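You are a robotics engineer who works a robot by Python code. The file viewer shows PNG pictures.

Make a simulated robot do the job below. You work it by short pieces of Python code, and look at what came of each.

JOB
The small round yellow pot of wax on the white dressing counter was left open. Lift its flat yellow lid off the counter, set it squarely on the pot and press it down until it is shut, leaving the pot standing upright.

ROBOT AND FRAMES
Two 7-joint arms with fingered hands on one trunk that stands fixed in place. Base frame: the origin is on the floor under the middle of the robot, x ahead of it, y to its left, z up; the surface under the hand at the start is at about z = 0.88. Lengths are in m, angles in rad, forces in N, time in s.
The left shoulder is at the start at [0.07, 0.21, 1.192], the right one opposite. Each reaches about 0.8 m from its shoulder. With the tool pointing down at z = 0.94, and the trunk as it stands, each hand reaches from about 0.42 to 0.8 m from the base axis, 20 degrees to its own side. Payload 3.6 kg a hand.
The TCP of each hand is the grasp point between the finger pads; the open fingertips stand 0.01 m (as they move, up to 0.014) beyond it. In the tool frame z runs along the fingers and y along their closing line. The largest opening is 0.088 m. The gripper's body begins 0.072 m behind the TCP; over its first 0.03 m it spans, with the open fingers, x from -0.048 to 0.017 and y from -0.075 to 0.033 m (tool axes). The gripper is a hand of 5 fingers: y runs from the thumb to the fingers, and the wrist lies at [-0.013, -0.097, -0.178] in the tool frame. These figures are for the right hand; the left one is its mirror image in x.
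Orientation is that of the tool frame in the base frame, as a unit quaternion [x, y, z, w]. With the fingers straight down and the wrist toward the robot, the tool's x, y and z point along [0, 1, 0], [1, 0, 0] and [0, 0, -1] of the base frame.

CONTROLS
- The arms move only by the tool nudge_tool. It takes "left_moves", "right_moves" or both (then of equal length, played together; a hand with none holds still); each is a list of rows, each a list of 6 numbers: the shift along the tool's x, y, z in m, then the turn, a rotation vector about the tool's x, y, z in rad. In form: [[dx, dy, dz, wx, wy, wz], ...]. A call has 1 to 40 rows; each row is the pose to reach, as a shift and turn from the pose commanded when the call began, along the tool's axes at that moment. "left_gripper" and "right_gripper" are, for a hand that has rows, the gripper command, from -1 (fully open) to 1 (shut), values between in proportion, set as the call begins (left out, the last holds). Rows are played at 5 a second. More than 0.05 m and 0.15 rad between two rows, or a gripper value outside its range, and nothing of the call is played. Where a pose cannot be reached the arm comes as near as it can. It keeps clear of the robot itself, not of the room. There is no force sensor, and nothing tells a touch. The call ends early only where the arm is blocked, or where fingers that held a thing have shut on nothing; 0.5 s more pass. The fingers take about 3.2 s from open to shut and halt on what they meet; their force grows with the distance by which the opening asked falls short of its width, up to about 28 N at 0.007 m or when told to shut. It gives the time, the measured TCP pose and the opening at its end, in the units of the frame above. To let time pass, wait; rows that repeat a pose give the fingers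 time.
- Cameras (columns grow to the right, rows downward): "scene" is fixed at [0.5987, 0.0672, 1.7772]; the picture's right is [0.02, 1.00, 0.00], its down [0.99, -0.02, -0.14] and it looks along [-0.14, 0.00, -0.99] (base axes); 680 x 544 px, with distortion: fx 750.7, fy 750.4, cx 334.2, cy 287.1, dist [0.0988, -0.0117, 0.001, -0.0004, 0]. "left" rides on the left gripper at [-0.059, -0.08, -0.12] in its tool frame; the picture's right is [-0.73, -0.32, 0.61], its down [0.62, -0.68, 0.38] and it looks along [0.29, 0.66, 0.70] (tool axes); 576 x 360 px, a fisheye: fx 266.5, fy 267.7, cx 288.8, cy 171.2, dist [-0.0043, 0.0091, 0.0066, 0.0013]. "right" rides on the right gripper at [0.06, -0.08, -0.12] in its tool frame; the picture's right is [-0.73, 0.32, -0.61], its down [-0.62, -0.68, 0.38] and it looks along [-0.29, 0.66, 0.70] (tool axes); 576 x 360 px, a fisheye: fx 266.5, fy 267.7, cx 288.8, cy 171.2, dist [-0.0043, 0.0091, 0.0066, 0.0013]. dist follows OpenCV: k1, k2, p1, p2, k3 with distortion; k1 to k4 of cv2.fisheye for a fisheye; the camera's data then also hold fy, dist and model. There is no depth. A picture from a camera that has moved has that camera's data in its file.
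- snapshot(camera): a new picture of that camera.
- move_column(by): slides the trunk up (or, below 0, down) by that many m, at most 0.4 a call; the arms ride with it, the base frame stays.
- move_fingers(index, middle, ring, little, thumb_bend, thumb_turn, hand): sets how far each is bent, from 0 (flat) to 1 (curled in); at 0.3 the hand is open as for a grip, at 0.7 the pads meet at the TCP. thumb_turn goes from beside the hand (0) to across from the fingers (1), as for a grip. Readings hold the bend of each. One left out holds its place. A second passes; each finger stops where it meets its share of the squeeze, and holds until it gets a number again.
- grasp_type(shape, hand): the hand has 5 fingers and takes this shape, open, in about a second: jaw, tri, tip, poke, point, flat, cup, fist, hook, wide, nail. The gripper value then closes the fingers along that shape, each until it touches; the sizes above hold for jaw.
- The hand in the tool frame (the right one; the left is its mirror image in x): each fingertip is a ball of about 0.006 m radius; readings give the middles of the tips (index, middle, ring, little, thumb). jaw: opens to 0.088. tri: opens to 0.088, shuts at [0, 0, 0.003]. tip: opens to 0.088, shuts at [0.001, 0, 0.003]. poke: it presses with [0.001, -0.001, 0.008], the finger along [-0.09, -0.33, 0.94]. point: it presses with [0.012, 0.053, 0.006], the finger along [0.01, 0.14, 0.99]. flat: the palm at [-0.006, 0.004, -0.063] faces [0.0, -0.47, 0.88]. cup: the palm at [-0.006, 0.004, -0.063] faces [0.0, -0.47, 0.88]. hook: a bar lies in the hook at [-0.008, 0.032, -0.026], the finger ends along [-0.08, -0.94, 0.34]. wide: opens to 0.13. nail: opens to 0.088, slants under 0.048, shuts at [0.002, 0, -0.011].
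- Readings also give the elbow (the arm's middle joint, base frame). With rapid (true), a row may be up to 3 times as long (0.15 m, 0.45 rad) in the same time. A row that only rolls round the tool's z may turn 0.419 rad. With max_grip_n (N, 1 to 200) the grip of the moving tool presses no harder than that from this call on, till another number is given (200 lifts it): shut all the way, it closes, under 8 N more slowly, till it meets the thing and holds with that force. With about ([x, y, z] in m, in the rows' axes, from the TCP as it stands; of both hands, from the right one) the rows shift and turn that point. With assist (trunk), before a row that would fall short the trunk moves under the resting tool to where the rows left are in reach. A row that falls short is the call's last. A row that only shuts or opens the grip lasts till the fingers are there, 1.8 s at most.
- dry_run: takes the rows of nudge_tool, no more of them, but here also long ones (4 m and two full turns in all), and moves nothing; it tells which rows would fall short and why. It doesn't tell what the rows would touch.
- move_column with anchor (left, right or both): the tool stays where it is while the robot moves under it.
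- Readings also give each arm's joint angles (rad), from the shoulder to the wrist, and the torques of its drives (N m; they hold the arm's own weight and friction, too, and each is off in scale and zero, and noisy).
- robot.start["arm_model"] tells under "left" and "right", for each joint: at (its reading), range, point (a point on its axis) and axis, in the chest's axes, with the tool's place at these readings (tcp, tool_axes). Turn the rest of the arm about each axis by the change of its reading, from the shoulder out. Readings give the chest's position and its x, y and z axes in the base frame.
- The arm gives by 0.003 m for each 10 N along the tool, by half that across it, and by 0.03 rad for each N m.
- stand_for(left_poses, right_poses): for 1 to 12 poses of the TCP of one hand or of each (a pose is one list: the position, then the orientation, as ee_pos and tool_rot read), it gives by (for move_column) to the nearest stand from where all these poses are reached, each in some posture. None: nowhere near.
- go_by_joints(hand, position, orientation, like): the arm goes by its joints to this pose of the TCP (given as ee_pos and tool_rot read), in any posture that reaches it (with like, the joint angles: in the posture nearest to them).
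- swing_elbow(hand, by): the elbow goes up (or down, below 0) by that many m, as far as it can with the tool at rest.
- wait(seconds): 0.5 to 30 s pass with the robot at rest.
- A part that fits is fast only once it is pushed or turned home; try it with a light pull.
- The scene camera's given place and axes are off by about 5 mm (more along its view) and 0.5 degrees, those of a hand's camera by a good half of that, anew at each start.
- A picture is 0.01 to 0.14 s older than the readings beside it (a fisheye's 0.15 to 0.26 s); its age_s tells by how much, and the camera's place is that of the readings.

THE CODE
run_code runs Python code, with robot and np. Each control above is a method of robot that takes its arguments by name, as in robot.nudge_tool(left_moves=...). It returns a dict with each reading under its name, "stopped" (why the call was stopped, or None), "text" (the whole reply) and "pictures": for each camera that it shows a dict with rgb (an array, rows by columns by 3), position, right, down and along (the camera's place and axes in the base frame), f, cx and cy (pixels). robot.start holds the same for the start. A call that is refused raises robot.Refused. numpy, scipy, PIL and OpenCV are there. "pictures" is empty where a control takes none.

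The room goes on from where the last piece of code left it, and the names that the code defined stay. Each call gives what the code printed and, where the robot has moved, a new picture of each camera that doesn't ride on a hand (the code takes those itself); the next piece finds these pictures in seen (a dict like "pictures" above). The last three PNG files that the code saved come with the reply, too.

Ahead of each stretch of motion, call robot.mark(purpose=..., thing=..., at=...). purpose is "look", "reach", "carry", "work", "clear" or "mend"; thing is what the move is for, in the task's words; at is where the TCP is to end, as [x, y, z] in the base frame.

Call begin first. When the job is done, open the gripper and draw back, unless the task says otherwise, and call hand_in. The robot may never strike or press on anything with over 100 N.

Request:
begin()

```text
The code runs in /workdir/runs/start0.
time_s: 0.0
left_ee_pos: [0.418, 0.2925, 1.1607]
left_tool_rot: [0.706, 0.708, 0.0, 0.0]
left_grip_width: 0.0875
left_shape: jaw
left_bend: [0.3, 0.3, 0.3, 0.3, 0.3, 0.97]
left_fingertips: [[-0.0049, 0.0497, 0.0019], [0.0095, 0.0497, 0.0028], [0.0232, 0.0492, -0.0003], [0.0351, 0.0479, -0.0167], [-0.0003, -0.0502, 0.0011]]
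left_joint angles: [0.117, 2.101, 0.204, 2.274, 1.702, -0.995, 0.862]
left_joint torques: [5.0, 8.03, 4.09, -3.51, -0.47, 0.2, 0.04]
left_elbow: [0.08, 0.4728, 1.3553]
right_ee_pos: [0.536, -0.163, 1.1164]
right_tool_rot: [0.707, 0.707, 0.0, 0.0]
right_grip_width: 0.0878
right_shape: jaw
right_bend: [0.3, 0.3, 0.3, 0.3, 0.3, 0.97]
right_fingertips: [[0.0052, 0.0488, 0.0016], [-0.0088, 0.0494, 0.0031], [-0.0239, 0.05, 0.0001], [-0.0361, 0.0477, -0.0155], [0.0004, -0.0503, 0.0011]]
right_joint angles: [2.112, 0.826, -1.899, 1.958, 1.34, -1.227, 1.185]
right_joint torques: [12.06, -2.47, 6.24, -2.79, -0.41, 0.16, 0.2]
right_elbow: [0.2711, -0.4185, 1.2991]
trunk travel left (down, up): [-0.727, 0.213]
chest position: [0.0029, -0.0001, 1.1921]
chest axes: [[1.0, 0.0, -0.0021], [0.0, 1.0, -0.0004], [0.0021, 0.0004, 1.0]]
at 0 s; pictures: scene
```

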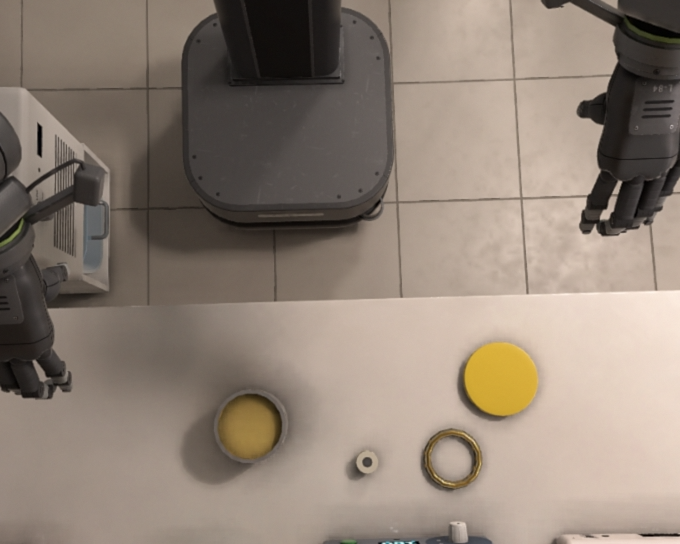

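```python
import numpy as np, cv2
from PIL import Image
print(robot.start.keys())
print(robot.start['text'])
print(robot.start['arm_model'])
P={}
for c in ['scene','left','right']:
    r=robot.snapshot(camera=c)
    p=r['pictures'][c]
    P[c]=p
    print(c,{k:v for k,v in p.items() if k!='rgb'})
    Image.fromarray(p['rgb']).resize((p['rgb'].shape[1]*2,p['rgb'].shape[0]*2),Image.LANCZOS).save(f'{c}0.png')
```

```text
dict_keys(['stopped', 'text', 'time_s', 'left_ee_pos', 'left_tool_rot', 'left_grip_width', 'left_shape', 'left_bend', 'left_fingertips', 'left_joint angles', 'left_joint torques', 'left_elbow', 'right_ee_pos', 'right_tool_rot', 'right_grip_width', 'right_shape', 'right_bend', 'right_fingertips', 'right_joint angles', 'right_joint torques', 'right_elbow', 'trunk travel left (down, up)', 'chest position', 'chest axes', 'pictures', 'arm_model'])
time_s: 0.0
left_ee_pos: [0.418, 0.2925, 1.1607]
left_tool_rot: [0.706, 0.708, 0.0, 0.0]
left_grip_width: 0.0875
left_shape: jaw
left_bend: [0.3, 0.3, 0.3, 0.3, 0.3, 0.97]
left_fingertips: [[-0.0049, 0.0497, 0.0019], [0.0095, 0.0497, 0.0028], [0.0232, 0.0492, -0.0003], [0.0351, 0.0479, -0.0167], [-0.0003, -0.0502, 0.0011]]
left_joint angles: [0.117, 2.101, 0.204, 2.274, 1.702, -0.995, 0.862]
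left_joint torques: [5.0, 8.03, 4.09, -3.51, -0.47, 0.2, 0.04]
left_elbow: [0.08, 0.4728, 1.3553]
right_ee_pos: [0.536, -0.163, 1.1164]
right_tool_rot: [0.707, 0.707, 0.0, 0.0]
right_grip_width: 0.0878
right_shape: jaw
right_bend: [0.3, 0.3, 0.3, 0.3, 0.3, 0.97]
right_fingertips: [[0.0052, 0.0488, 0.0016], [-0.0088, 0.0494, 0.0031], [-0.0239, 0.05, 0.0001], [-0.0361, 0.0477, -0.0155], [0.0004, -0.0503, 0.0011]]
right_joint angles: [2.112, 0.826, -1.899, 1.958, 1.34, -1.227, 1.185]
right_joint torques: [12.06, -2.47, 6.24, -2.79, -0.41, 0.16, 0.2]
right_elbow: [0.2711, -0.4185, 1.2991]
trunk travel left (down, up): [-0.727, 0.213]
chest position: [0.0029, -0.0001, 1.1921]
chest axes: [[1.0, 0.0, -0.0021], [0.0, 1.0, -0.0004], [0.0021, 0.0004, 1.0]]
{'left': {'at': [0.11641, 2.10173, 0.20438, 2.27347, 1.70222, -0.99414, 0.86237], 'range': [[-1.15192, 2.96706], [-0.40143, 2.56563], [-2.56563, 2.56563], [0.03491, 2.51327], [-2.86234, 2.86234], [-1.41372, 1.41372], [-3.00197, 3.00197]], 'point': [[0.0675, 0.1419, 0.0003], [0.0675, 0.2098, 0.0004], [0.0619, 0.2891, 0.0467], [0.0768, 0.4713, 0.1631], [0.1646, 0.4293, 0.1701], [0.3161, 0.3034, 0.1495], [0.3494, 0.3034, 0.1057]], 'axis': [[0.0, -1.0, -0.0004], [0.993, 0.0, 0.1183], [0.0599, -0.8622, -0.5031], [0.3015, 0.4961, -0.8143], [-0.7649, 0.6357, 0.104], [-0.6038, -0.6514, -0.4595], [-0.6051, -0.0008, 0.7962]], 'slides': [False, False, False, False, False, False, False], 'tcp': [0.4137, 0.2909, -0.028], 'tool_axes': [[-0.0012, 1.0, 0.0], [1.0, 0.0012, 0.0041], [0.0041, 0.0001, -1.0]]}, 'right': {'at': [2.11115, 0.82572, -1.89874, 1.95808, 1.33954, -1.22627, 1.18508], 'range': [[-1.15192, 2.96706], [-0.40143, 2.56563], [-2.56563, 2.56563], [0.03491, 2.51327], [-2.86234, 2.86234], [-1.41372, 1.41372], [-3.00197, 3.00197]], 'point':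 [[0.0675, -0.1429, 0.0002], [0.0675, -0.2108, 0.0002], [0.1209, -0.2784, 0.0324], [0.2678, -0.4176, 0.1099], [0.3372, -0.3491, 0.1152], [0.4335, -0.1764, 0.1044], [0.4667, -0.1764, 0.0605]], 'axis': [[0.0, -1.0, -0.0004], [0.5163, 0.0004, -0.8564], [0.5807, -0.7351, 0.3498], [-0.286, 0.2181, 0.9331], [0.4864, 0.872, -0.0547], [0.7381, -0.3766, 0.5598], [0.6044, 0.0002, -0.7967]], 'slides': [False, False, False, False, False, False, False], 'tcp': [0.5309, -0.1638, -0.0731], 'tool_axes': [[0.0002, 1.0, 0.0004], [1.0, -0.0002, 0.0032], [0.0032, 0.0004, -1.0]]}}
scene {'position': array([0.5987, 0.0672, 1.7772]), 'right': array([0.0246, 0.9997, 0.    ]), 'down': array([ 0.9901, -0.0243, -0.138 ]), 'along': array([-0.138 ,  0.0034, -0.9904]), 'f': 750.7, 'cx': 334.2, 'cy': 287.1, 'fy': 750.4, 'dist': array([ 0.0988, -0.0117,  0.001 , -0.0004,  0.    ]), 'model': 'radial', 'age_s': 0.045}
left {'position': array([0.3404, 0.2333, 1.2817]), 'right': array([-0.3224, -0.7273, -0.6058]), 'down': array([-0.6829,  0.6219, -0.3832]), 'along': array([ 0.6555,  0.2902, -0.6973]), 'f': 266.5, 'cx': 288.8, 'cy': 171.2, 'fy': 267.7, 'dist': array([-0.0043,  0.0091,  0.0066,  0.0013]), 'model': 'fisheye', 'age_s': 0.239}
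right {'position': array([ 0.4575, -0.1032,  1.2357]), 'right': array([ 0.323 , -0.7252,  0.6082]), 'down': array([-0.6819, -0.6238, -0.3818]), 'along': array([ 0.6563, -0.2915, -0.696 ]), 'f': 266.5, 'cx': 288.8, 'cy': 171.2, 'fy': 267.7, 'dist': array([-0.0043,  0.0091,  0.0066,  0.0013]), 'model': 'fisheye', 'age_s': 0.196}
at 0 s; pictures: scene0.png, left0.png, right0.png
```

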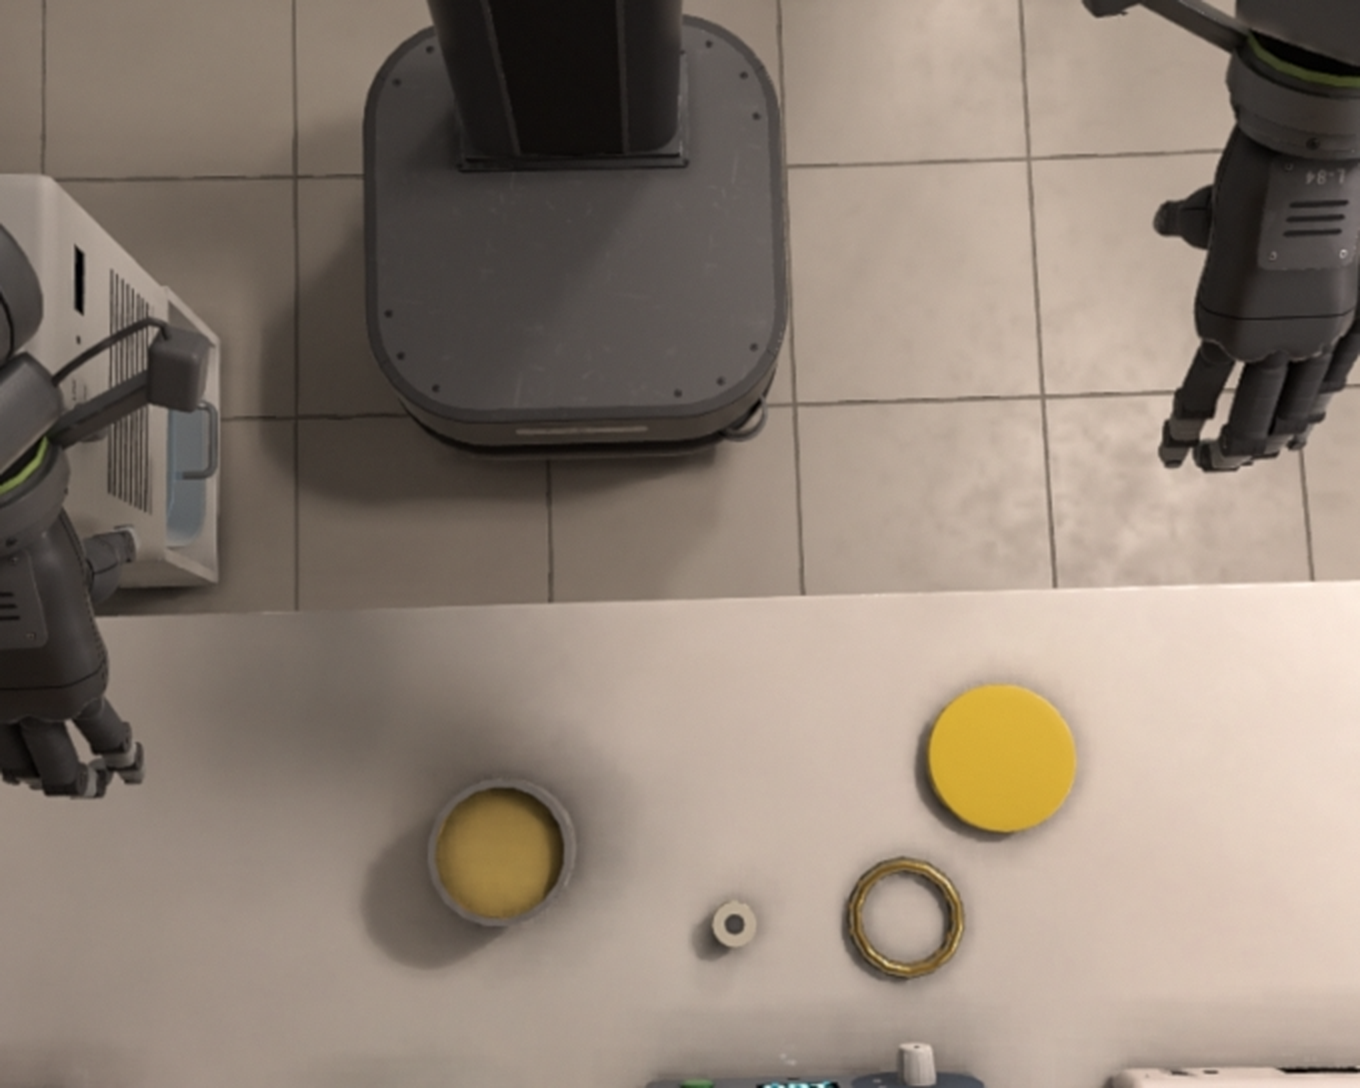

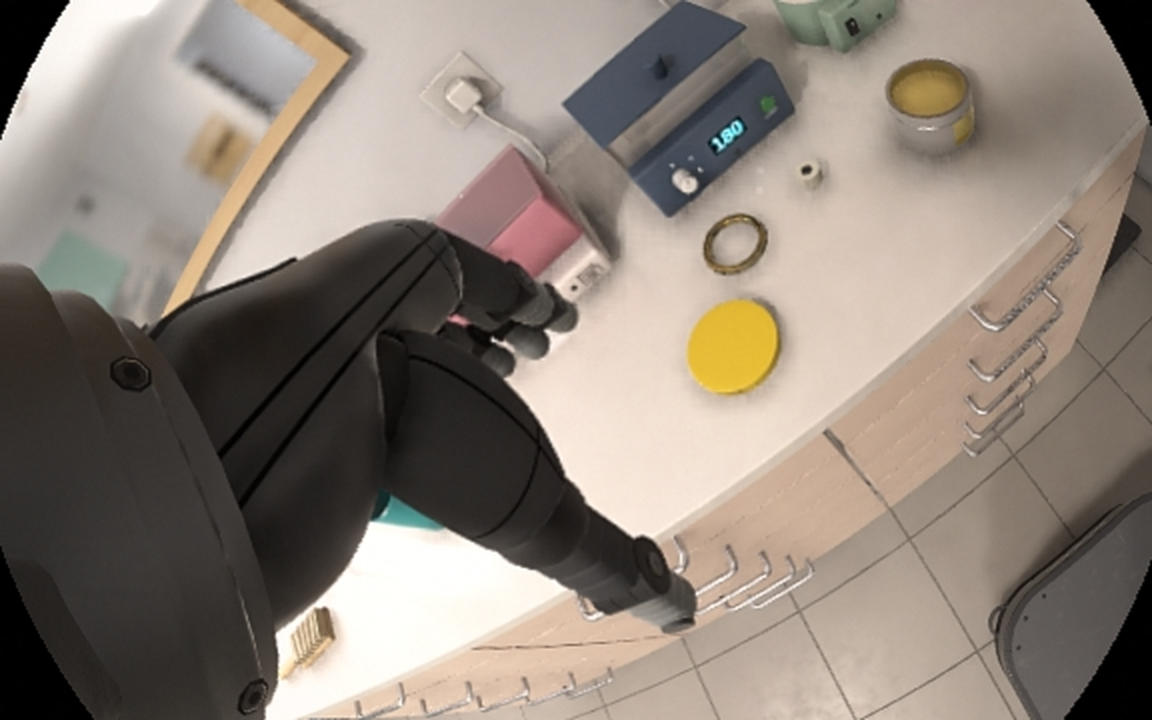

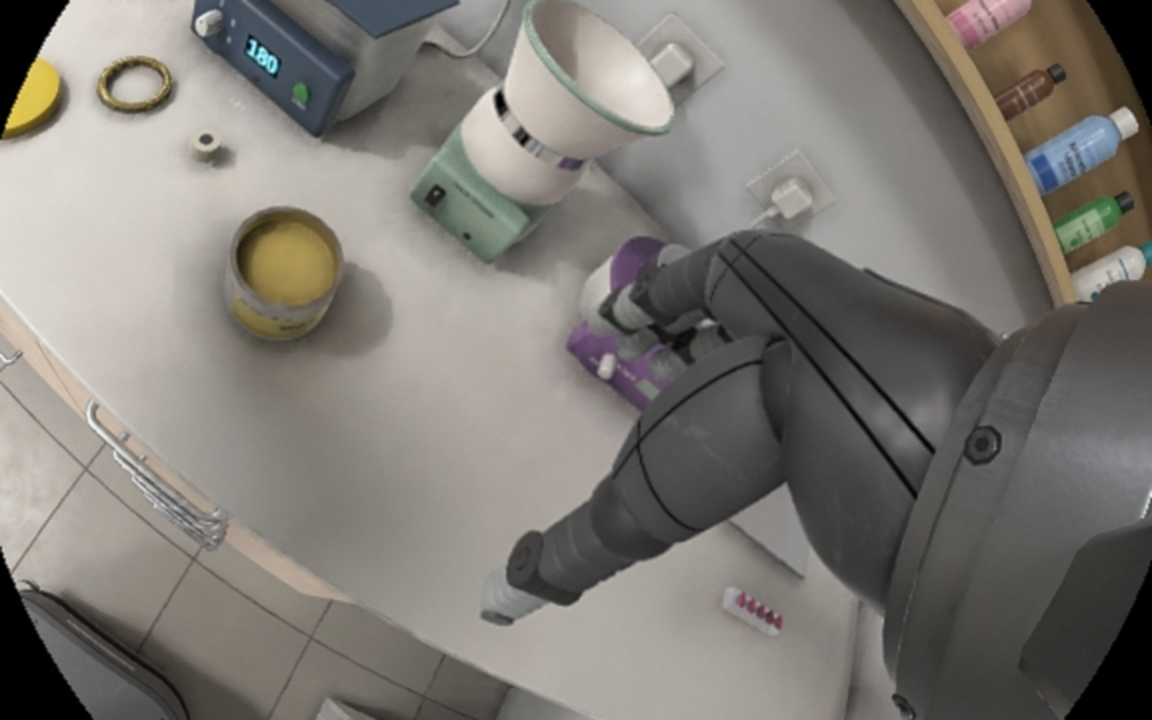

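```python
from scipy.spatial.transform import Rotation as Rot
from scipy.optimize import least_squares
def Kmat(p): return np.array([[p['f'],0,p['cx']],[0,p['fy'],p['cy']],[0,0,1.]])
def Rc(p):
    R=np.array([p['right'],p['down'],p['along']]).T
    U,_,Vt=np.linalg.svd(R); return U@Vt
def proj(p,X):
    X=np.atleast_2d(X).astype(float); Xc=(X-p['position'])@Rc(p)
    if p['model']=='fisheye':
        r=np.hypot(Xc[:,0],Xc[:,1]); th=np.arctan2(r,Xc[:,2]); k=p['dist']
        td=th*(1+k[0]*th**2+k[1]*th**4+k[2]*th**6+k[3]*th**8)
        return np.c_[p['cx']+p['f']*td*Xc[:,0]/r,p['cy']+p['fy']*td*Xc[:,1]/r]
    return cv2.projectPoints(Xc,np.zeros(3),np.zeros(3),Kmat(p),np.array(p['dist']))[0][:,0]
def ray(p,uv):
    uv=np.atleast_2d(uv).astype(float)
    if p['model']=='fisheye':
        x=(uv[:,0]-p['cx'])/p['f'];y=(uv[:,1]-p['cy'])/p['fy'];td=np.hypot(x,y);th=td.copy();k=p['dist']
        for _ in range(20): th=td/(1+k[0]*th**2+k[1]*th**4+k[2]*th**6+k[3]*th**8)
        d=np.c_[np.sin(th)*x/td,np.sin(th)*y/td,np.cos(th)]
    else:
        n=cv2.undistortPoints(uv[:,None],Kmat(p),np.array(p['dist']))[:,0]; d=np.c_[n,np.ones(len(n))]
        d/=np.linalg.norm(d,axis=1)[:,None]
    return d@Rc(p).T
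def onz(p,uv,z):
    d=ray(p,uv); return p['position']+d*((z-p['position'][2])/d[:,2])[:,None]
def tri(obs):
    A=np.zeros((3,3));b=np.zeros(3)
    for p,uv in obs:
        d=ray(p,uv)[0];M=np.eye(3)-np.outer(d,d);A+=M;b+=M@p['position']
    X=np.linalg.solve(A,b); return X,[ (proj(p,X)[0]-np.array(uv)).round(2) for p,uv in obs]
def crop(p,c,h,s=8,pts=None):
    x0,y0=int(c[0]-h),int(c[1]-h)
    im=Image.fromarray(p['rgb']).crop((x0,y0,x0+2*h,y0+2*h)).resize((2*h*s,2*h*s),Image.BICUBIC)
    a=np.array(im)
    if pts is not None:
        for col,q in pts:
            for u in q: cv2.circle(a,(int(round((u[0]-x0+.5)*s)),int(round((u[1]-y0+.5)*s))),1,col,-1)
    return a
a=np.hstack([crop(P['scene'],(251,426),50,6),crop(P['scene'],(501,379),50,6)])
b=np.hstack([crop(P['left'],(465,52),50,6),crop(P['left'],(367,173),50,6)])
c=np.hstack([crop(P['right'],(143,137),50,6),crop(P['right'],(50,50),50,6)])
Image.fromarray(a).save('a.png');Image.fromarray(b).save('b.png');Image.fromarray(c).save('c.png')
print(tri([(P['scene'],(367,461.7)),(P['left'],(403,84.7)),(P['right'],(102.5,69.5))]))
print(tri([(P['scene'],(452.5,458.5)),(P['left'],(367.5,121.5)),(P['right'],(67.3,42))]))
print(tri([(P['scene'],(501,379)),(P['left'],(366,172.5))]))
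print(tri([(P['scene'],(251,426)),(P['left'],(464,44)),(P['right'],(143,130))]))
```

```text
(array([0.67847424, 0.10542593, 0.89952931]), [array([2.52, 0.61]), array([ 0.47, -1.13]), array([-0.32,  1.17])])
(array([0.67839628, 0.20436096, 0.88600442]), [array([2.33, 0.87]), array([ 0.52, -1.26]), array([-0.8 ,  1.12])])
(array([0.58848868, 0.26505908, 0.88777508]), [array([2.21, 0.38]), array([ 1.33, -0.56])])
(array([ 0.63294415, -0.02442851,  0.927607  ]), [array([ 1.32, -0.57]), array([-0.65, -0.68]), array([0.36, 1.41])])
at 0 s; pictures: a.png, b.png, c.png
```

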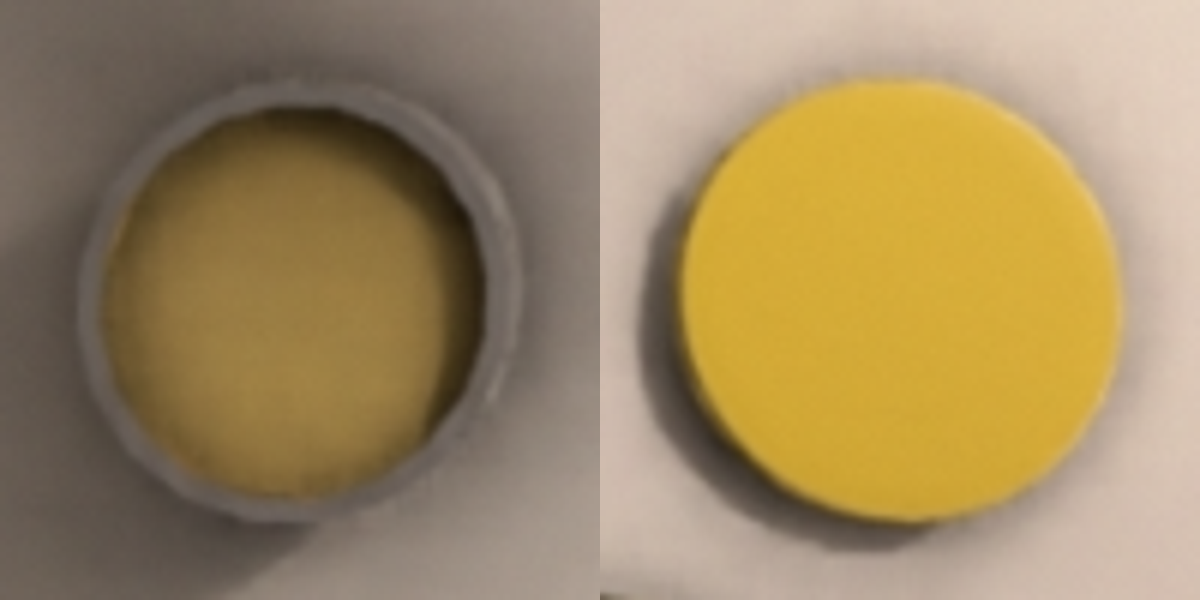

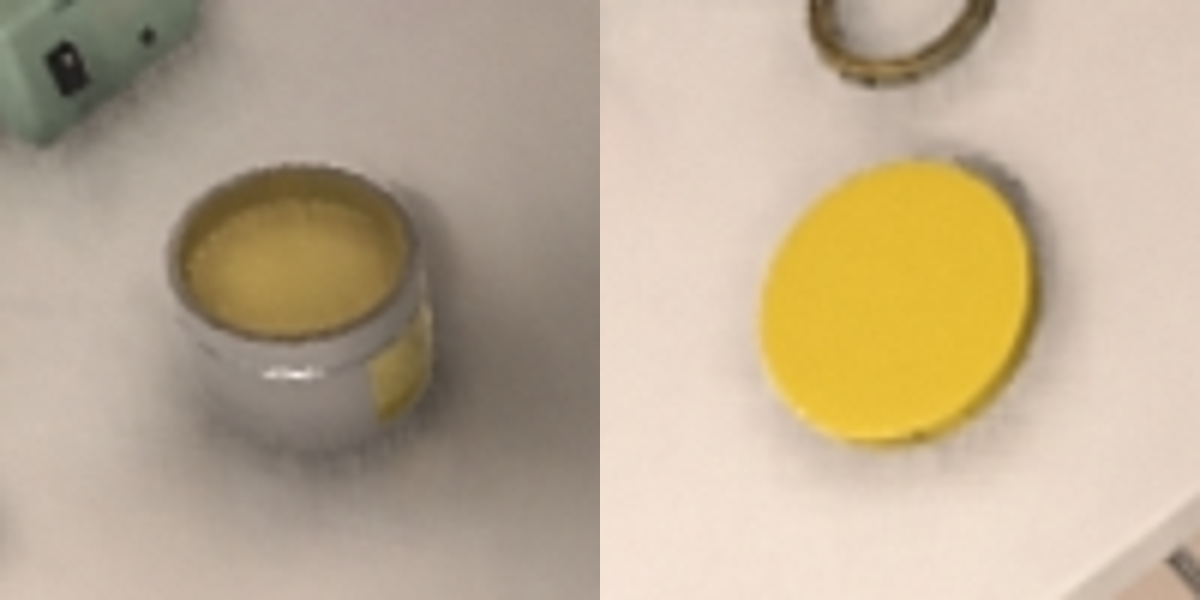

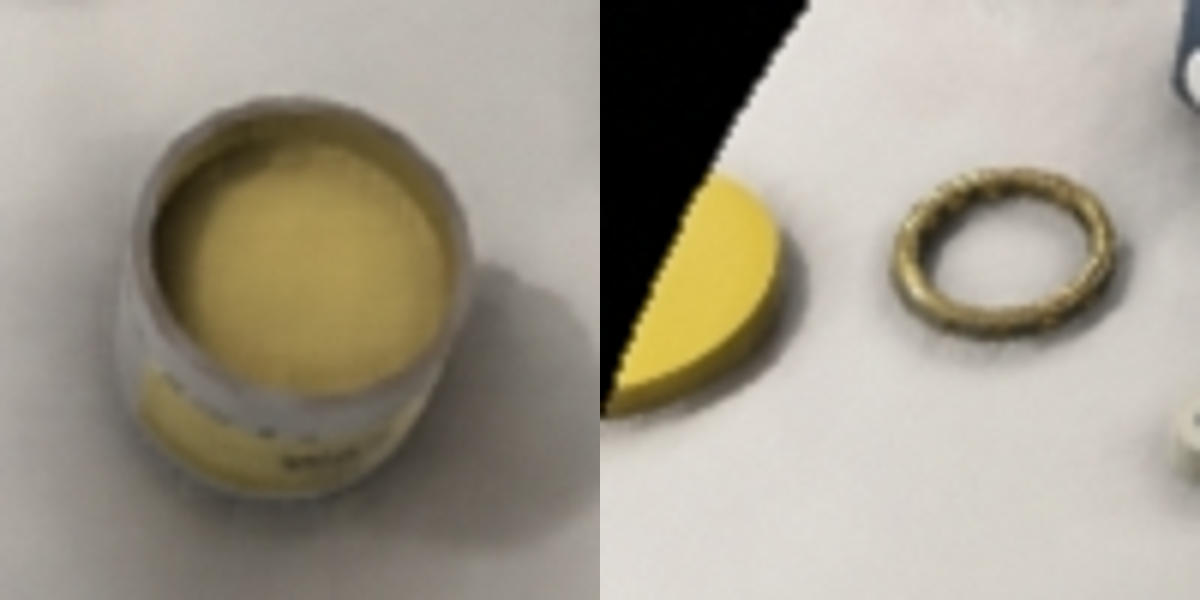

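```python
from scipy.ndimage import map_coordinates, gaussian_filter1d
def circ(c,r,ang,n=(0,0,1)):
    n=np.array(n,float);n/=np.linalg.norm(n);u=np.array([1,0,0.])-n*n[0];u/=np.linalg.norm(u);v=np.cross(n,u)
    return np.array(c)+r*(np.outer(np.cos(ang),u)+np.outer(np.sin(ang),v))
def chan(p,kind):
    a=p['rgb'].astype(float)
    if kind=='yel': return (a[...,0]+a[...,1])/2-a[...,2]
    if kind=='sat': return 200*((a[...,0]+a[...,1])/2-a[...,2])/((a[...,0]+a[...,1])/2+5)
    if kind=='blue': return -a[...,2]
    if kind=='lum': return a.mean(2)
    if kind=='nlum': return -a.mean(2)
def edges(p,c,r,kind='yel',w=4,ang=None,n=(0,0,1),thr=5):
    # edge at which the channel falls going outward
    if ang is None: ang=np.linspace(0,2*np.pi,72,endpoint=False)
    u=proj(p,circ(c,r,ang,n));t=proj(p,circ(c,r,ang+1e-3,n))-u;t/=np.linalg.norm(t,axis=1)[:,None]
    nn=np.c_[t[:,1],-t[:,0]];nn*=np.sign(((u-proj(p,c))*nn).sum(1))[:,None]
    I=chan(p,kind);s=np.arange(-w,w+.01,.1);out=[];A=[];G=[]
    for ui,ni,a in zip(u,nn,ang):
        q=ui+s[:,None]*ni
        if q.min()<1 or q[:,0].max()>I.shape[1]-2 or q[:,1].max()>I.shape[0]-2: continue
        v=map_coordinates(I,[q[:,1],q[:,0]],order=1);g=-gaussian_filter1d(v,6,order=1,mode='nearest')*10
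        k=g.argmax()
        if g[k]>thr and 2<k<len(s)-3: out.append(q[k]);A.append(a);G.append(g[k])
    return np.array(out),np.array(A),np.array(G)
AA=np.linspace(0,2*np.pi,361)
def cres(p,c,r,pts,n=(0,0,1)):
    u=proj(p,circ(c,r,AA,n));d=((pts[:,None]-u[None,:-1])**2).sum(2);k=d.argmin(1)
    t=u[(k+1)%360]-u[(k-1)%360];t/=np.linalg.norm(t,axis=1)[:,None]
    e=pts-u[k];return e[:,0]*t[:,1]-e[:,1]*t[:,0]
def fit1(p,c,r,kind,w=4,ang=None,thr=5,it=3):
    c=np.array(c,float)
    for i in range(it):
        pts,A,G=edges(p,c,r,kind,w if i==0 else 2.5,ang,thr=thr)
        s=least_squares(lambda x:cres(p,[x[0],x[1],c[2]],x[2],pts),[c[0],c[1],r],loss='soft_l1',f_scale=.3,x_scale=1e-3,diff_step=None)
        c[:2]=s.x[:2];r=s.x[2]
    return c,r,pts,np.std(s.fun)
E={}
for cam in ['scene','left']:
    c,r,pts,sd=fit1(P[cam],onz(P[cam],{'scene':(501,379),'left':(366,172.5)}[cam],0.891)[0],0.043,'yel');E[cam,'lid']=pts;print(cam,'lid',c,r,sd)
for cam in ['scene','left','right']:
    c,r,pts,sd=fit1(P[cam],onz(P[cam],{'scene':(249.5,426),'left':(463.3,43.5),'right':(143,128.5)}[cam],0.93)[0],0.036,'blue',w=3,thr=3);E[cam,'potin']=pts;print(cam,'pot',c,r,sd)
R_=(255,0,0)
a=np.hstack([crop(P['scene'],(251,426),45,6,[(R_,E['scene','potin'])]),crop(P['left'],(465,52),45,6,[(R_,E['left','potin'])]),crop(P['right'],(143,137),45,6,[(R_,E['right','potin'])])])
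b=np.hstack([crop(P['scene'],(501,379),45,6,[(R_,E['scene','lid'])]),crop(P['left'],(367,173),45,6,[(R_,E['left','lid'])]),crop(P['right'],(45,50),45,6)])
Image.fromarray(np.vstack([a,b])).save('a.png')
```

```text
scene lid [0.58710373 0.26116036 0.891     ] 0.04240599910872476 0.08402211494715556
left lid [0.5885839  0.26816868 0.891     ] 0.04320916240254993 0.45155160371612313
scene pot [ 0.63310254 -0.02726171  0.93      ] 0.035500882493882474 0.2475102921412623
left pot [ 0.63168415 -0.02239544  0.93      ] 0.039223072760442165 0.21474159946183152
right pot [ 0.6381578  -0.02132972  0.93      ] 0.03740481143459824 0.8782744766942473
at 0 s; pictures: a.png
```

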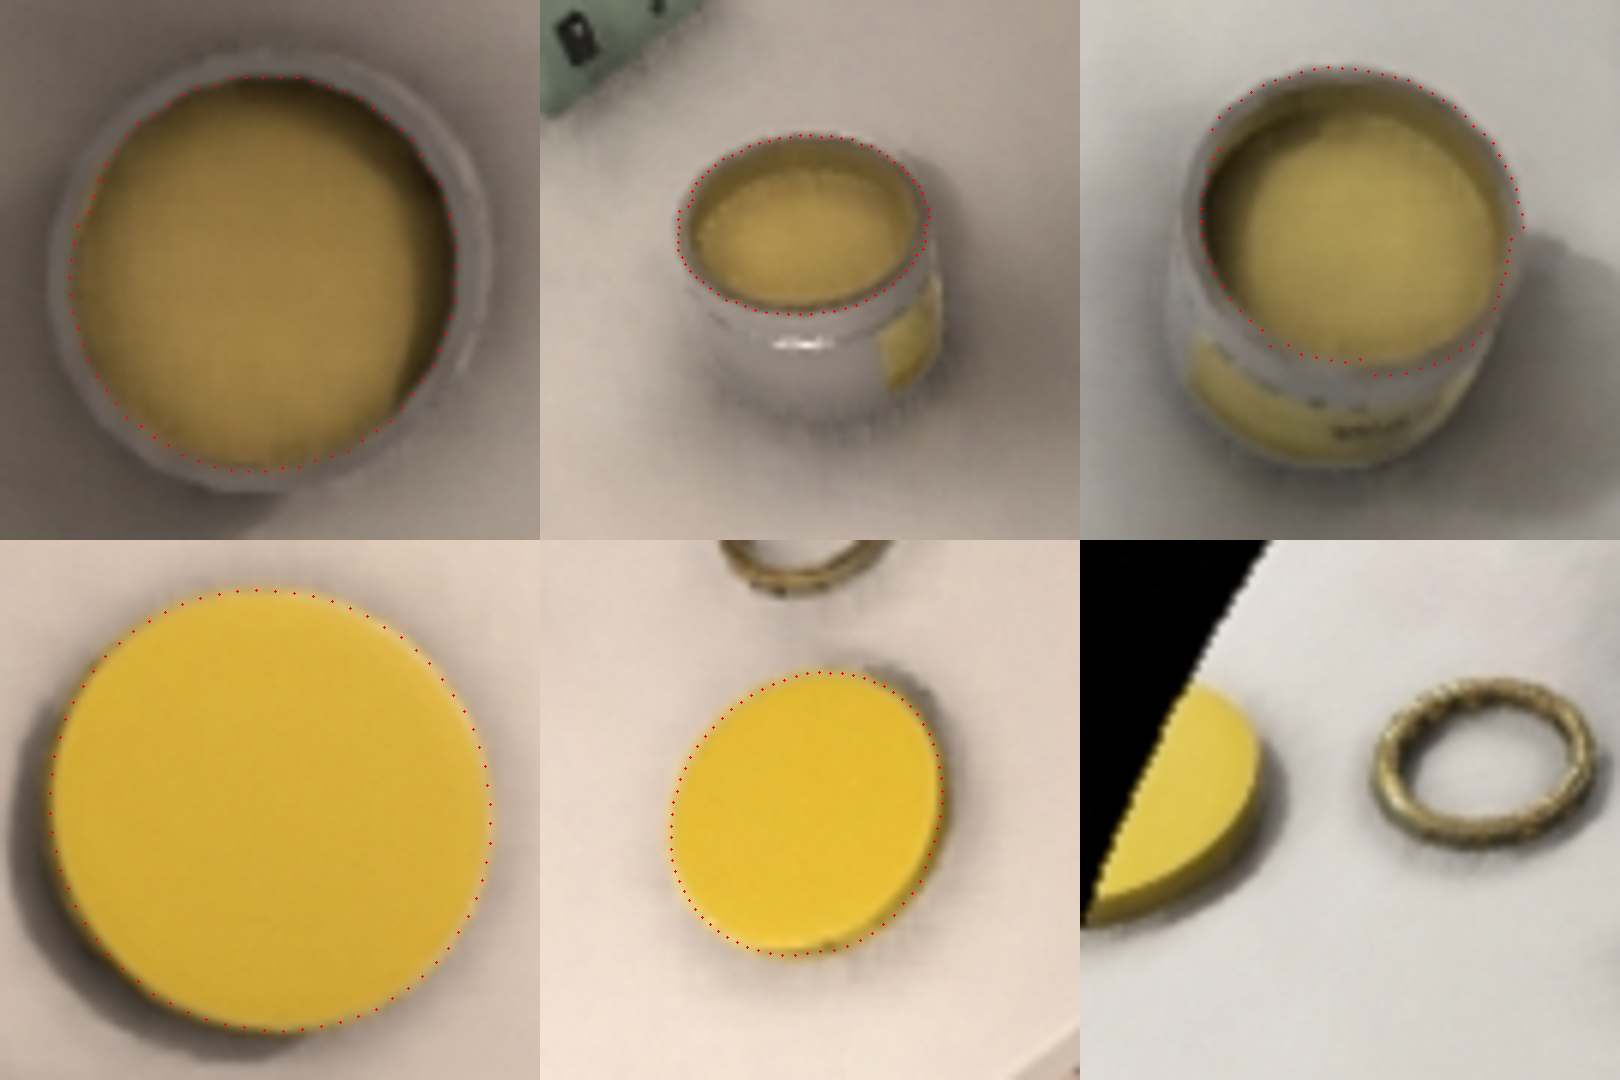

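```python
from scipy.spatial.transform import Slerp
R0=Rot.from_matrix(np.array([[0,1,0],[1,0,0],[0,0,-1.]]).T)
def Ryaw(deg): return Rot.from_euler('z',deg,degrees=True)*R0
cmd={'left':[np.array(robot.start['left_ee_pos']),Rot.from_quat(robot.start['left_tool_rot'])],
     'right':[np.array(robot.start['right_ee_pos']),Rot.from_quat(robot.start['right_tool_rot'])]}
def rows_for(h,poses):
    p0,r0=cmd[h]
    return [list(map(float,np.r_[r0.inv().apply(np.array(p)-p0),(r0.inv()*r).as_rotvec()])) for p,r in poses]
def play(h,poses,grip=None,**kw):
    a={h+'_moves':rows_for(h,poses)}
    if grip is not None: a[h+'_gripper']=float(grip)
    r=robot.nudge_tool(**a,**kw)
    cmd[h]=[np.array(poses[-1][0],float),poses[-1][1]]
    show(r,h);return r
def show(r,h='left'):
    print('stopped',r['stopped'],'t',r['time_s'])
    for k in ['ee_pos','tool_rot','grip_width','bend','fingertips','joint angles','joint torques','elbow']: print(' ',k,r[h+'_'+k])
    print('  chest',r['chest position'])
for yaw in [-30,-45,-60]:
    poses=[([0.588,0.26,0.95],Ryaw(0)),([0.588,0.26,0.89],Ryaw(0)),([0.588,0.26,0.97],Ryaw(0)),([0.633,-0.028,0.97],Ryaw(yaw)),([0.633,-0.028,0.92],Ryaw(yaw))]
    print(yaw,robot.dry_run(left_moves=rows_for('left',poses))['text'])
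```

```text
-30 left hand would fall short: row 4, 5 (row 4: joint 1, 2 at its end (1 is at the shoulder); short by 0.177 m and 0.314 rad; another posture of the arm reaches the last pose; with assist the robot looks for a place from which the rows are in reach)
left fingertips at the last pose, as now bent (base frame): [[0.672, -0.058, 0.92], [0.68, -0.047, 0.919], [0.687, -0.035, 0.922], [0.692, -0.022, 0.938], [0.589, -0.004, 0.921]]
-45 left hand would fall short: row 4, 5 (row 4: joint 1, 2 at its end (1 is at the shoulder); short by 0.171 m and 0.454 rad; another posture of the arm reaches the last pose; with assist the robot looks for a place from which the rows are in reach)
left fingertips at the last pose, as now bent (base frame): [[0.663, -0.068, 0.92], [0.674, -0.059, 0.919], [0.684, -0.049, 0.922], [0.691, -0.038, 0.938], [0.597, 0.006, 0.921]]
-60 left hand would fall short: row 4, 5 (row 4: joint 1, 2 at its end (1 is at the shoulder); short by 0.169 m and 0.611 rad; another posture of the arm reaches the last pose; with assist the robot looks for a place from which the rows are in reach)
left fingertips at the last pose, as now bent (base frame): [[0.652, -0.074, 0.92], [0.665, -0.068, 0.919], [0.677, -0.061, 0.922], [0.687, -0.053, 0.938], [0.607, 0.014, 0.921]]
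at 0 s; pictures: scene
```

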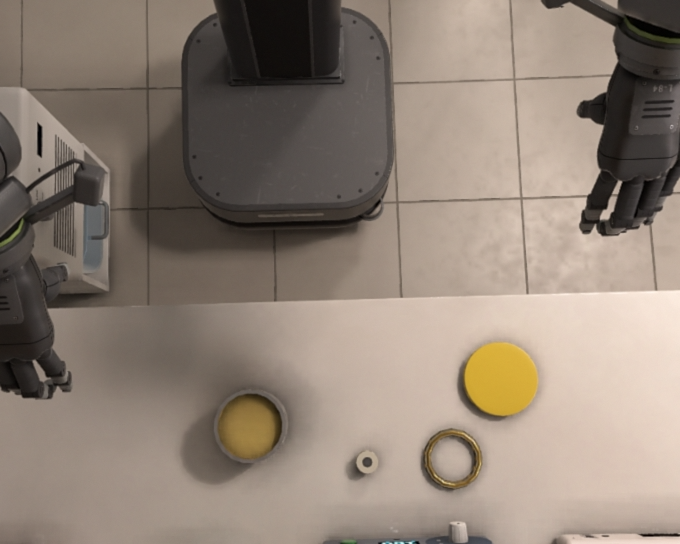

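```python
AM=robot.start['arm_model']
CH=np.array(robot.start['chest position']);CA=np.array(robot.start['chest axes']).T
def fk(h,q,dz=0):
    m=AM[h];R=np.eye(3);t=np.zeros(3);pts=[]
    for i in range(7):
        p=np.array(m['point'][i]);a=np.array(m['axis'][i]);a/=np.linalg.norm(a)
        pts.append(R@p+t)
        Ri=Rot.from_rotvec(a*(q[i]-m['at'][i])).as_matrix()
        t=R@(p-Ri@p)+t;R=R@Ri
    T=R@np.array(m['tcp'])+t;Rt=R@np.array(m['tool_axes']).T
    o=CH+[0,0,dz]
    return CA@T+o,Rot.from_matrix(CA@Rt),np.array(pts)@CA.T+o
def ik(h,p,r,q0,w=0.01,qn=None,dz=0):
    rg=np.array(AM[h]['range']);qn=q0 if qn is None else qn
    def f(q):
        T,R,_=fk(h,q,dz);return np.r_[(T-p)*10,(R*r.inv()).as_rotvec()*3,w*(q-qn)]
    s=least_squares(f,np.clip(q0,rg[:,0]+1e-3,rg[:,1]-1e-3),bounds=(rg[:,0],rg[:,1]))
    return s.x,np.linalg.norm(s.fun[:6])
q0=np.array(robot.start['left_joint angles'])
print(fk('left',q0)[0])
np.set_printoptions(precision=4,suppress=True,linewidth=160)
rng=np.random.default_rng(0);rg=np.array(AM['left']['range'])
for name,p,yaw in [('pre',[0.588,0.26,0.98],0),('pre',[0.588,0.26,0.98],-20),('pot',[0.633,-0.028,0.925],-30),('pot',[0.633,-0.028,0.925],-50)]:
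    print(name,yaw);S=[]
    for i in range(40):
        q,e=ik('left',np.array(p),Ryaw(yaw),rng.uniform(rg[:,0],rg[:,1]),w=0.003)
        if e<1e-2:S.append(q)
    S.sort(key=lambda q:fk('left',q)[2][3][2])
    for q in S: print(q.round(2),fk('left',q)[2][3].round(2),'margin',np.minimum(q-rg[:,0],rg[:,1]-q).min().round(2))
```

```text
[0.41633809 0.29085807 1.16297561]
pre 0
[ 0.87  0.81 -0.7   1.76  0.76 -1.41  0.61] [0.26 0.42 1.06] margin 0.0
[ 0.9   0.84 -0.75  1.76  0.79 -1.39  0.64] [0.26 0.42 1.07] margin 0.03
[ 1.1   0.94 -1.04  1.76  0.89 -1.27  0.75] [0.26 0.44 1.11] margin 0.15
[ 1.14  0.95 -1.1   1.76 -2.23  1.24 -2.37] [0.26 0.44 1.12] margin 0.17
[ 1.46  1.   -1.53  1.76  1.01 -1.08  0.89] [0.26 0.45 1.17] margin 0.33
[ 1.56  1.   -1.66  1.76 -2.1   1.03 -2.21] [0.26 0.45 1.19] margin 0.38
[ 1.6   0.99 -1.72  1.76  1.05 -1.01  0.94] [0.26 0.45 1.19] margin 0.4
[ 1.81  0.96 -1.99  1.76 -2.03  0.9  -2.13] [0.27 0.45 1.23] margin 0.51
[-1.15  2.25  0.89  1.76  1.16 -0.78  1.09] [0.27 0.43 1.26] margin 0.0
[-1.15  2.25  0.89  1.76  1.16 -0.78  1.09] [0.27 0.43 1.26] margin 0.0
[-1.1   2.28  0.81  1.76 -1.96  0.74 -2.03] [0.27 0.43 1.27] margin 0.05
[-1.04  2.32  0.72  1.76  1.2  -0.68  1.15] [0.27 0.42 1.29] margin 0.11
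[ 2.15 -0.4   2.52  1.76  1.93  0.65  1.58] [0.32 0.11 1.33] margin 0.0
[ 2.18 -0.36  2.57  1.76 -1.23 -0.6  -1.59] [0.32 0.12 1.34] margin 0.0
[ 2.18 -0.36  2.57  1.76 -1.23 -0.6  -1.59] [0.32 0.12 1.34] margin 0.0
[ 2.18 -0.36  2.57  1.76 -1.23 -0.6  -1.59] [0.32 0.12 1.34] margin 0.0
[ 2.18 -0.36  2.57  1.76  1.91  0.6   1.55] [0.32 0.12 1.34] margin 0.0
[ 2.18 -0.36  2.57  1.76  1.91  0.6   1.55] [0.32 0.12 1.34] margin 0.0
[ 2.18 -0.36  2.57  1.76  1.91  0.6   1.55] [0.32 0.12 1.34] margin 0.0
[ 2.18 -0.36  2.57  1.76  1.91  0.6   1.55] [0.32 0.12 1.34] margin 0.0
[ 2.18 -0.36  2.57  1.76  1.91  0.6   1.55] [0.32 0.12 1.34] margin 0.0
[-0.86  2.57  0.34  1.76 -1.87  0.4  -1.8 ] [0.29 0.37 1.34] margin 0.0
[-0.86  2.57  0.34  1.76  1.27 -0.4   1.34] [0.29 0.37 1.34] margin 0.0
pre -20
[ 0.76  0.72 -0.45  1.68  0.9  -1.41  0.1 ] [0.25 0.4  1.04] margin 0.0
[ 0.76  0.72 -0.45  1.68  0.9  -1.41  0.1 ] [0.25 0.4  1.04] margin 0.0
[ 0.76  0.72 -0.45  1.68  0.9  -1.41  0.1 ] [0.25 0.4  1.04] margin 0.0
[ 0.76  0.72 -0.45  1.68  0.9  -1.41  0.1 ] [0.25 0.4  1.04] margin 0.0
[ 0.76  0.72 -0.45  1.68  0.9  -1.41  0.1 ] [0.25 0.4  1.04] margin 0.0
[ 1.4   1.03 -1.45  1.68 -1.88  0.95 -2.77] [0.25 0.46 1.16] margin 0.23
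[ 1.45  1.03 -1.51  1.68  1.28 -0.92  0.38] [0.25 0.46 1.17] margin 0.49
[ 1.66  1.02 -1.8   1.68  1.35 -0.81  0.42] [0.25 0.46 1.2 ] margin 0.61
[ 1.7   1.02 -1.85  1.68 -1.78  0.79 -2.72] [0.26 0.46 1.21] margin 0.29
[ 1.74  1.01 -1.91  1.68  1.38 -0.76  0.43] [0.26 0.45 1.21] margin 0.65
[ 1.9   0.96 -2.14  1.68  1.45 -0.66  0.46] [0.26 0.45 1.24] margin 0.43
[ 1.97  0.94 -2.23  1.68 -1.66  0.61 -2.68] [0.26 0.44 1.25] margin 0.33
[ 2.09  0.86 -2.43  1.68  1.57 -0.5   0.47] [0.27 0.43 1.28] margin 0.13
[ 2.17  0.8  -2.57  1.68 -1.49  0.41 -2.67] [0.27 0.42 1.3 ] margin 0.0
[ 2.17  0.8  -2.57  1.68 -1.49  0.41 -2.67] [0.27 0.42 1.3 ] margin 0.0
[-0.96  2.36  0.55  1.68  1.67 -0.4   0.46] [0.27 0.42 1.3 ] margin 0.19
[ 2.03 -0.4   2.33  1.68  1.91  0.99  1.37] [0.34 0.11 1.3 ] margin 0.0
[ 2.03 -0.4   2.33  1.68  1.91  0.99  1.37] [0.34 0.11 1.3 ] margin 0.0
[ 2.03 -0.4   2.33  1.68  1.91  0.99  1.37] [0.34 0.11 1.3 ] margin 0.0
[ 2.03 -0.4   2.33  1.68  1.91  0.99  1.37] [0.34 0.11 1.3 ] margin 0.0
[ 2.03 -0.4   2.33  1.68  1.91  0.99  1.37] [0.34 0.11 1.3 ] margin 0.0
[ 2.03 -0.4   2.33  1.68  1.91  0.99  1.37] [0.34 0.11 1.3 ] margin 0.0
[-0.88  2.49  0.35  1.68 -1.23  0.24 -2.79] [0.28 0.39 1.33] margin 0.07
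[ 2.15 -0.27  2.54  1.68 -1.35 -0.81 -1.83] [0.33 0.14 1.34] margin 0.02
[ 2.17 -0.25  2.57  1.68  1.78  0.79  1.3 ] [0.33 0.15 1.34] margin 0.0
[ 2.17 -0.25  2.57  1.68  1.78  0.79  1.3 ] [0.33 0.15 1.34] margin 0.0
[ 2.17 -0.25  2.57  1.68  1.78  0.79  1.3 ] [0.33 0.15 1.34] margin 0.0
[-0.85  2.56  0.27  1.68  2.11 -0.18  0.21] [0.28 0.37 1.34] margin 0.01
[-0.85  2.57  0.26  1.68  2.15 -0.17  0.18] [0.29 0.37 1.34] margin 0.0
[-0.85  2.57  0.26  1.68  2.15 -0.17  0.18] [0.29 0.37 1.34] margin 0.0
pot -30
[ 0.79 -0.21 -0.31  1.21  0.16 -1.38 -0.11] [0.3  0.14 1.  ] margin 0.03
[ 0.8  -0.19 -0.34  1.21  0.19 -1.38 -0.09] [0.3  0.14 1.  ] margin 0.04
[ 0.76 -0.4  -0.03  1.21 -0.09 -1.39 -0.32] [0.28 0.09 1.01] margin 0.0
[ 0.89 -0.01 -0.64  1.21  0.44 -1.31  0.12] [0.32 0.19 1.02] margin 0.1
[ 0.92  0.02 -0.7   1.21  0.49 -1.29  0.16] [0.33 0.2  1.02] margin 0.12
[ 0.96  0.07 -0.8   1.21  0.56 -1.26  0.22] [0.33 0.21 1.03] margin 0.16
[ 1.03  0.13 -0.94  1.21  0.67 -1.2   0.31] [0.34 0.23 1.05] margin 0.21
[ 1.05  0.14 -0.98  1.21 -2.45  1.19 -2.82] [0.34 0.23 1.05] margin 0.18
[ 1.08  0.16 -1.04  1.21  0.74 -1.16  0.36] [0.35 0.23 1.06] margin 0.25
[ 1.16  0.2  -1.17  1.21  0.83 -1.1   0.42] [0.36 0.24 1.08] margin 0.31
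[ 1.32  0.24 -1.46  1.21  1.01 -0.96  0.55] [0.37 0.25 1.12] margin 0.45
[ 1.67  0.17 -2.06  1.21 -1.75  0.62 -2.41] [0.38 0.24 1.21] margin 0.5
[ 1.7   0.16 -2.11  1.21 -1.71  0.59 -2.4 ] [0.38 0.23 1.22] margin 0.46
[ 1.75  0.13 -2.2   1.21 -1.64  0.53 -2.39] [0.38 0.23 1.23] margin 0.36
[ 1.75  0.12 -2.22  1.21  1.52 -0.52  0.75] [0.38 0.22 1.23] margin 0.35
[ 1.76  0.12 -2.22  1.21  1.52 -0.52  0.75] [0.38 0.22 1.23] margin 0.34
[ 1.91 -0.05 -2.57  1.21 -1.2   0.28 -2.48] [0.37 0.18 1.27] margin 0.0
[ 1.91 -0.05 -2.57  1.21 -1.2   0.28 -2.48] [0.37 0.18 1.27] margin 0.0
pot -50
[ 0.85 -0.22 -0.2   1.1   0.34 -1.41 -0.53] [0.31 0.14 1.02] margin 0.0
[ 0.85 -0.22 -0.2   1.1   0.34 -1.41 -0.53] [0.31 0.14 1.02] margin 0.0
[ 0.85 -0.22 -0.2   1.1  -2.8   1.41  2.61] [0.31 0.14 1.02] margin 0.0
[ 1.    0.07 -0.75  1.1   0.82 -1.22 -0.24] [0.34 0.21 1.04] margin 0.19
[ 1.07  0.13 -0.92  1.1  -2.18  1.14  2.98] [0.35 0.23 1.06] margin 0.03
[ 1.11  0.16 -1.    1.1  -2.12  1.11  3.  ] [0.35 0.23 1.07] margin 0.0
[ 1.29  0.23 -1.37  1.1   1.29 -0.92 -0.04] [0.37 0.25 1.11] margin 0.5
[ 1.41  0.24 -1.59  1.1   1.46 -0.8  -0.01] [0.37 0.25 1.14] margin 0.61
[ 1.59  0.21 -1.94  1.1   1.78 -0.61 -0.03] [0.38 0.25 1.19] margin 0.61
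[ 1.64  0.19 -2.03  1.1   1.88 -0.56 -0.05] [0.38 0.24 1.2 ] margin 0.53
[ 1.67  0.17 -2.1   1.1   1.96 -0.52 -0.08] [0.38 0.24 1.21] margin 0.47
[ 1.76  0.1  -2.31  1.1  -0.87  0.42  2.93] [0.38 0.22 1.23] margin 0.07
at 0 s; pictures: none, as the robot has not moved
```

```python
for like in [[1.1,0.94,-1.04,1.76,0.89,-1.27,0.75],[1.46,1.,-1.53,1.76,1.01,-1.08,0.89]]:
    q1,e=ik('left',np.array([0.583,0.26,0.98]),Ryaw(0),np.array(like))
    print(q1)
    for s in np.linspace(0,1,9):
        T,R,pts=fk('left',q0+(q1-q0)*s);print(T.round(3),np.degrees((R*R0.inv()).as_rotvec()).round(0),pts[3].round(2))
def line(p0,r0,p1,r1,n,ease=True):
    s=np.arange(1,n+1)/n
    if ease: s=0.5-0.5*np.cos(np.pi*s)
    sl=Slerp([0,1],Rot.concatenate([r0,r1]))
    return [(np.array(p0)+(np.array(p1)-np.array(p0))*t,sl(min(t,1))) for t in s]
poses=line(*cmd['left'],[0.588,0.26,0.95],Ryaw(0),10)+line([0.588,0.26,0.95],Ryaw(0),[0.588,0.26,0.89],Ryaw(0),5)+line([0.588,0.26,0.89],Ryaw(0),[0.588,0.26,0.96],Ryaw(0),5)+line([0.588,0.26,0.96],Ryaw(0),[0.633,-0.028,0.96],Ryaw(-45),16)
print(robot.dry_run(left_moves=rows_for('left',poses))['text'])
```

```text
[ 1.0897  0.9494 -1.04    1.7793  0.8907 -1.2682  0.7625]
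[0.416 0.291 1.163] [-0. -0.  0.] [0.08 0.47 1.35]
[0.432 0.335 1.155] [-4. -3.  6.] [0.07 0.49 1.31]
[0.446 0.368 1.135] [-7. -4. 10.] [0.07 0.51 1.27]
[0.463 0.385 1.105] [-9. -4. 12.] [0.08 0.52 1.23]
[0.483 0.386 1.071] [-11.  -3.  13.] [0.11 0.52 1.19]
[0.507 0.37  1.038] [-11.  -1.  11.] [0.14 0.51 1.15]
[0.533 0.341 1.01 ] [-9. -0.  9.] [0.17 0.49 1.13]
[0.558 0.303 0.99 ] [-6.  0.  5.] [0.21 0.47 1.12]
[0.583 0.26  0.98 ] [ 0.  0. -0.] [0.25 0.44 1.11]
[ 1.4579  1.0104 -1.5309  1.7793  1.0081 -1.0866  0.903 ]
[0.416 0.291 1.163] [-0. -0.  0.] [0.08 0.47 1.35]
[0.43  0.338 1.153] [-6. -3.  7.] [0.07 0.49 1.31]
[0.443 0.37  1.129] [-11.  -3.  12.] [0.06 0.51 1.27]
[0.46  0.382 1.096] [-15.  -3.  15.] [0.08 0.52 1.23]
[0.482 0.374 1.06 ] [-17.  -2.  15.] [0.1  0.52 1.19]
[0.507 0.352 1.028] [-17.  -0.  13.] [0.14 0.51 1.17]
[0.533 0.32  1.003] [-14.   1.   9.] [0.18 0.5  1.16]
[0.558 0.287 0.986] [-8.  1.  5.] [0.22 0.48 1.16]
[0.583 0.26  0.98 ] [-0.  0. -0.] [0.26 0.45 1.17]
left hand would fall short: row 28, 29, 30, 31, 32, 33, 34, 35, 36 (row 28: joint 1, 2 at its end (1 is at the shoulder); short by 0.031 m and 0.07 rad; another posture of the arm reaches the last pose; with assist the robot looks for a place from which the rows are in reach)
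left fingertips at the last pose, as now bent (base frame): [[0.663, -0.068, 0.96], [0.674, -0.059, 0.959], [0.684, -0.049, 0.962], [0.691, -0.038, 0.978], [0.597, 0.006, 0.961]]
at 0 s; pictures: scene
```

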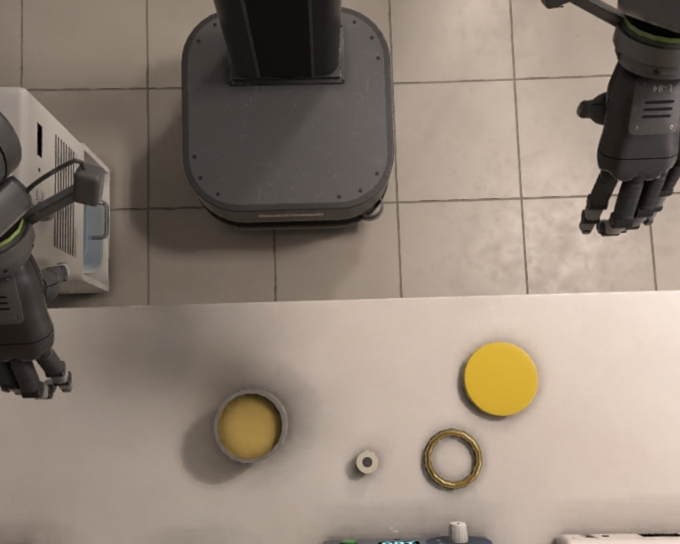

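```python
print('teal thing near',onz(P['left'],(205,258),0.88))
robot.mark(purpose='reach',thing='flat yellow lid',at=[0.588,0.26,0.89])
r=robot.go_by_joints(hand='left',position=[0.583,0.26,0.98],orientation=list(map(float,Ryaw(0).as_quat())),like=[1.3,1.0,-1.32,1.78,0.96,-1.16,0.84]);show(r)
cmd['left']=[np.array([0.583,0.26,0.98]),Ryaw(0)]
r=robot.grasp_type(shape='wide',hand='left');show(r)
V=[dict(P,read=robot.start)]
def snap(cams=('scene','left','right')):
    d={}
    for c in cams:
        r=robot.snapshot(camera=c);d[c]=r['pictures'][c];d['read']=r
    V.append(d);return d
def big(p,name,s=2): Image.fromarray(p['rgb']).resize((p['rgb'].shape[1]*s,p['rgb'].shape[0]*s),Image.LANCZOS).save(name)
d=snap();big(d['left'],'l.png');print(d['read']['text'])
```

```text
teal thing near [[0.6782 0.7162 0.88  ]]
stopped None t 2.9
  ee_pos [0.5838, 0.2595, 0.9797]
  tool_rot [0.708, 0.706, -0.001, 0.001]
  grip_width 0.0875
  bend [0.3, 0.3, 0.3, 0.3, 0.3, 0.97]
  fingertips [[-0.0049, 0.0497, 0.0019], [0.0095, 0.0497, 0.0028], [0.0232, 0.0492, -0.0003], [0.0351, 0.0479, -0.0167], [-0.0003, -0.0502, 0.0011]]
  joint angles [1.267, 0.998, -1.276, 1.791, 0.953, -1.18, 0.84]
  joint torques [11.47, 2.15, 5.64, 1.0, -0.53, 0.16, 0.09]
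  elbow [0.2535, 0.451, 1.1396]
  chest [0.0038, -0.0003, 1.1906]
stopped None t 3.8
  ee_pos [0.5836, 0.2596, 0.9797]
  tool_rot [0.708, 0.706, -0.001, 0.001]
  grip_width 0.1268
  bend [0.15, 0.17, 0.16, 0.04, 0.0, 1.0]
  fingertips [[-0.0051, 0.0687, -0.01], [0.0096, 0.0677, -0.0096], [0.023, 0.0674, -0.0112], [0.0381, 0.0626, -0.0282], [-0.0002, -0.0702, -0.0118]]
  joint angles [1.267, 0.998, -1.276, 1.791, 0.953, -1.182, 0.84]
  joint torques [11.83, 1.71, 5.94, 0.92, -0.53, 0.22, 0.04]
  elbow [0.2535, 0.451, 1.1396]
  chest [0.0038, -0.0002, 1.1906]
taken
at 4 s; pictures: scene, l.png
```

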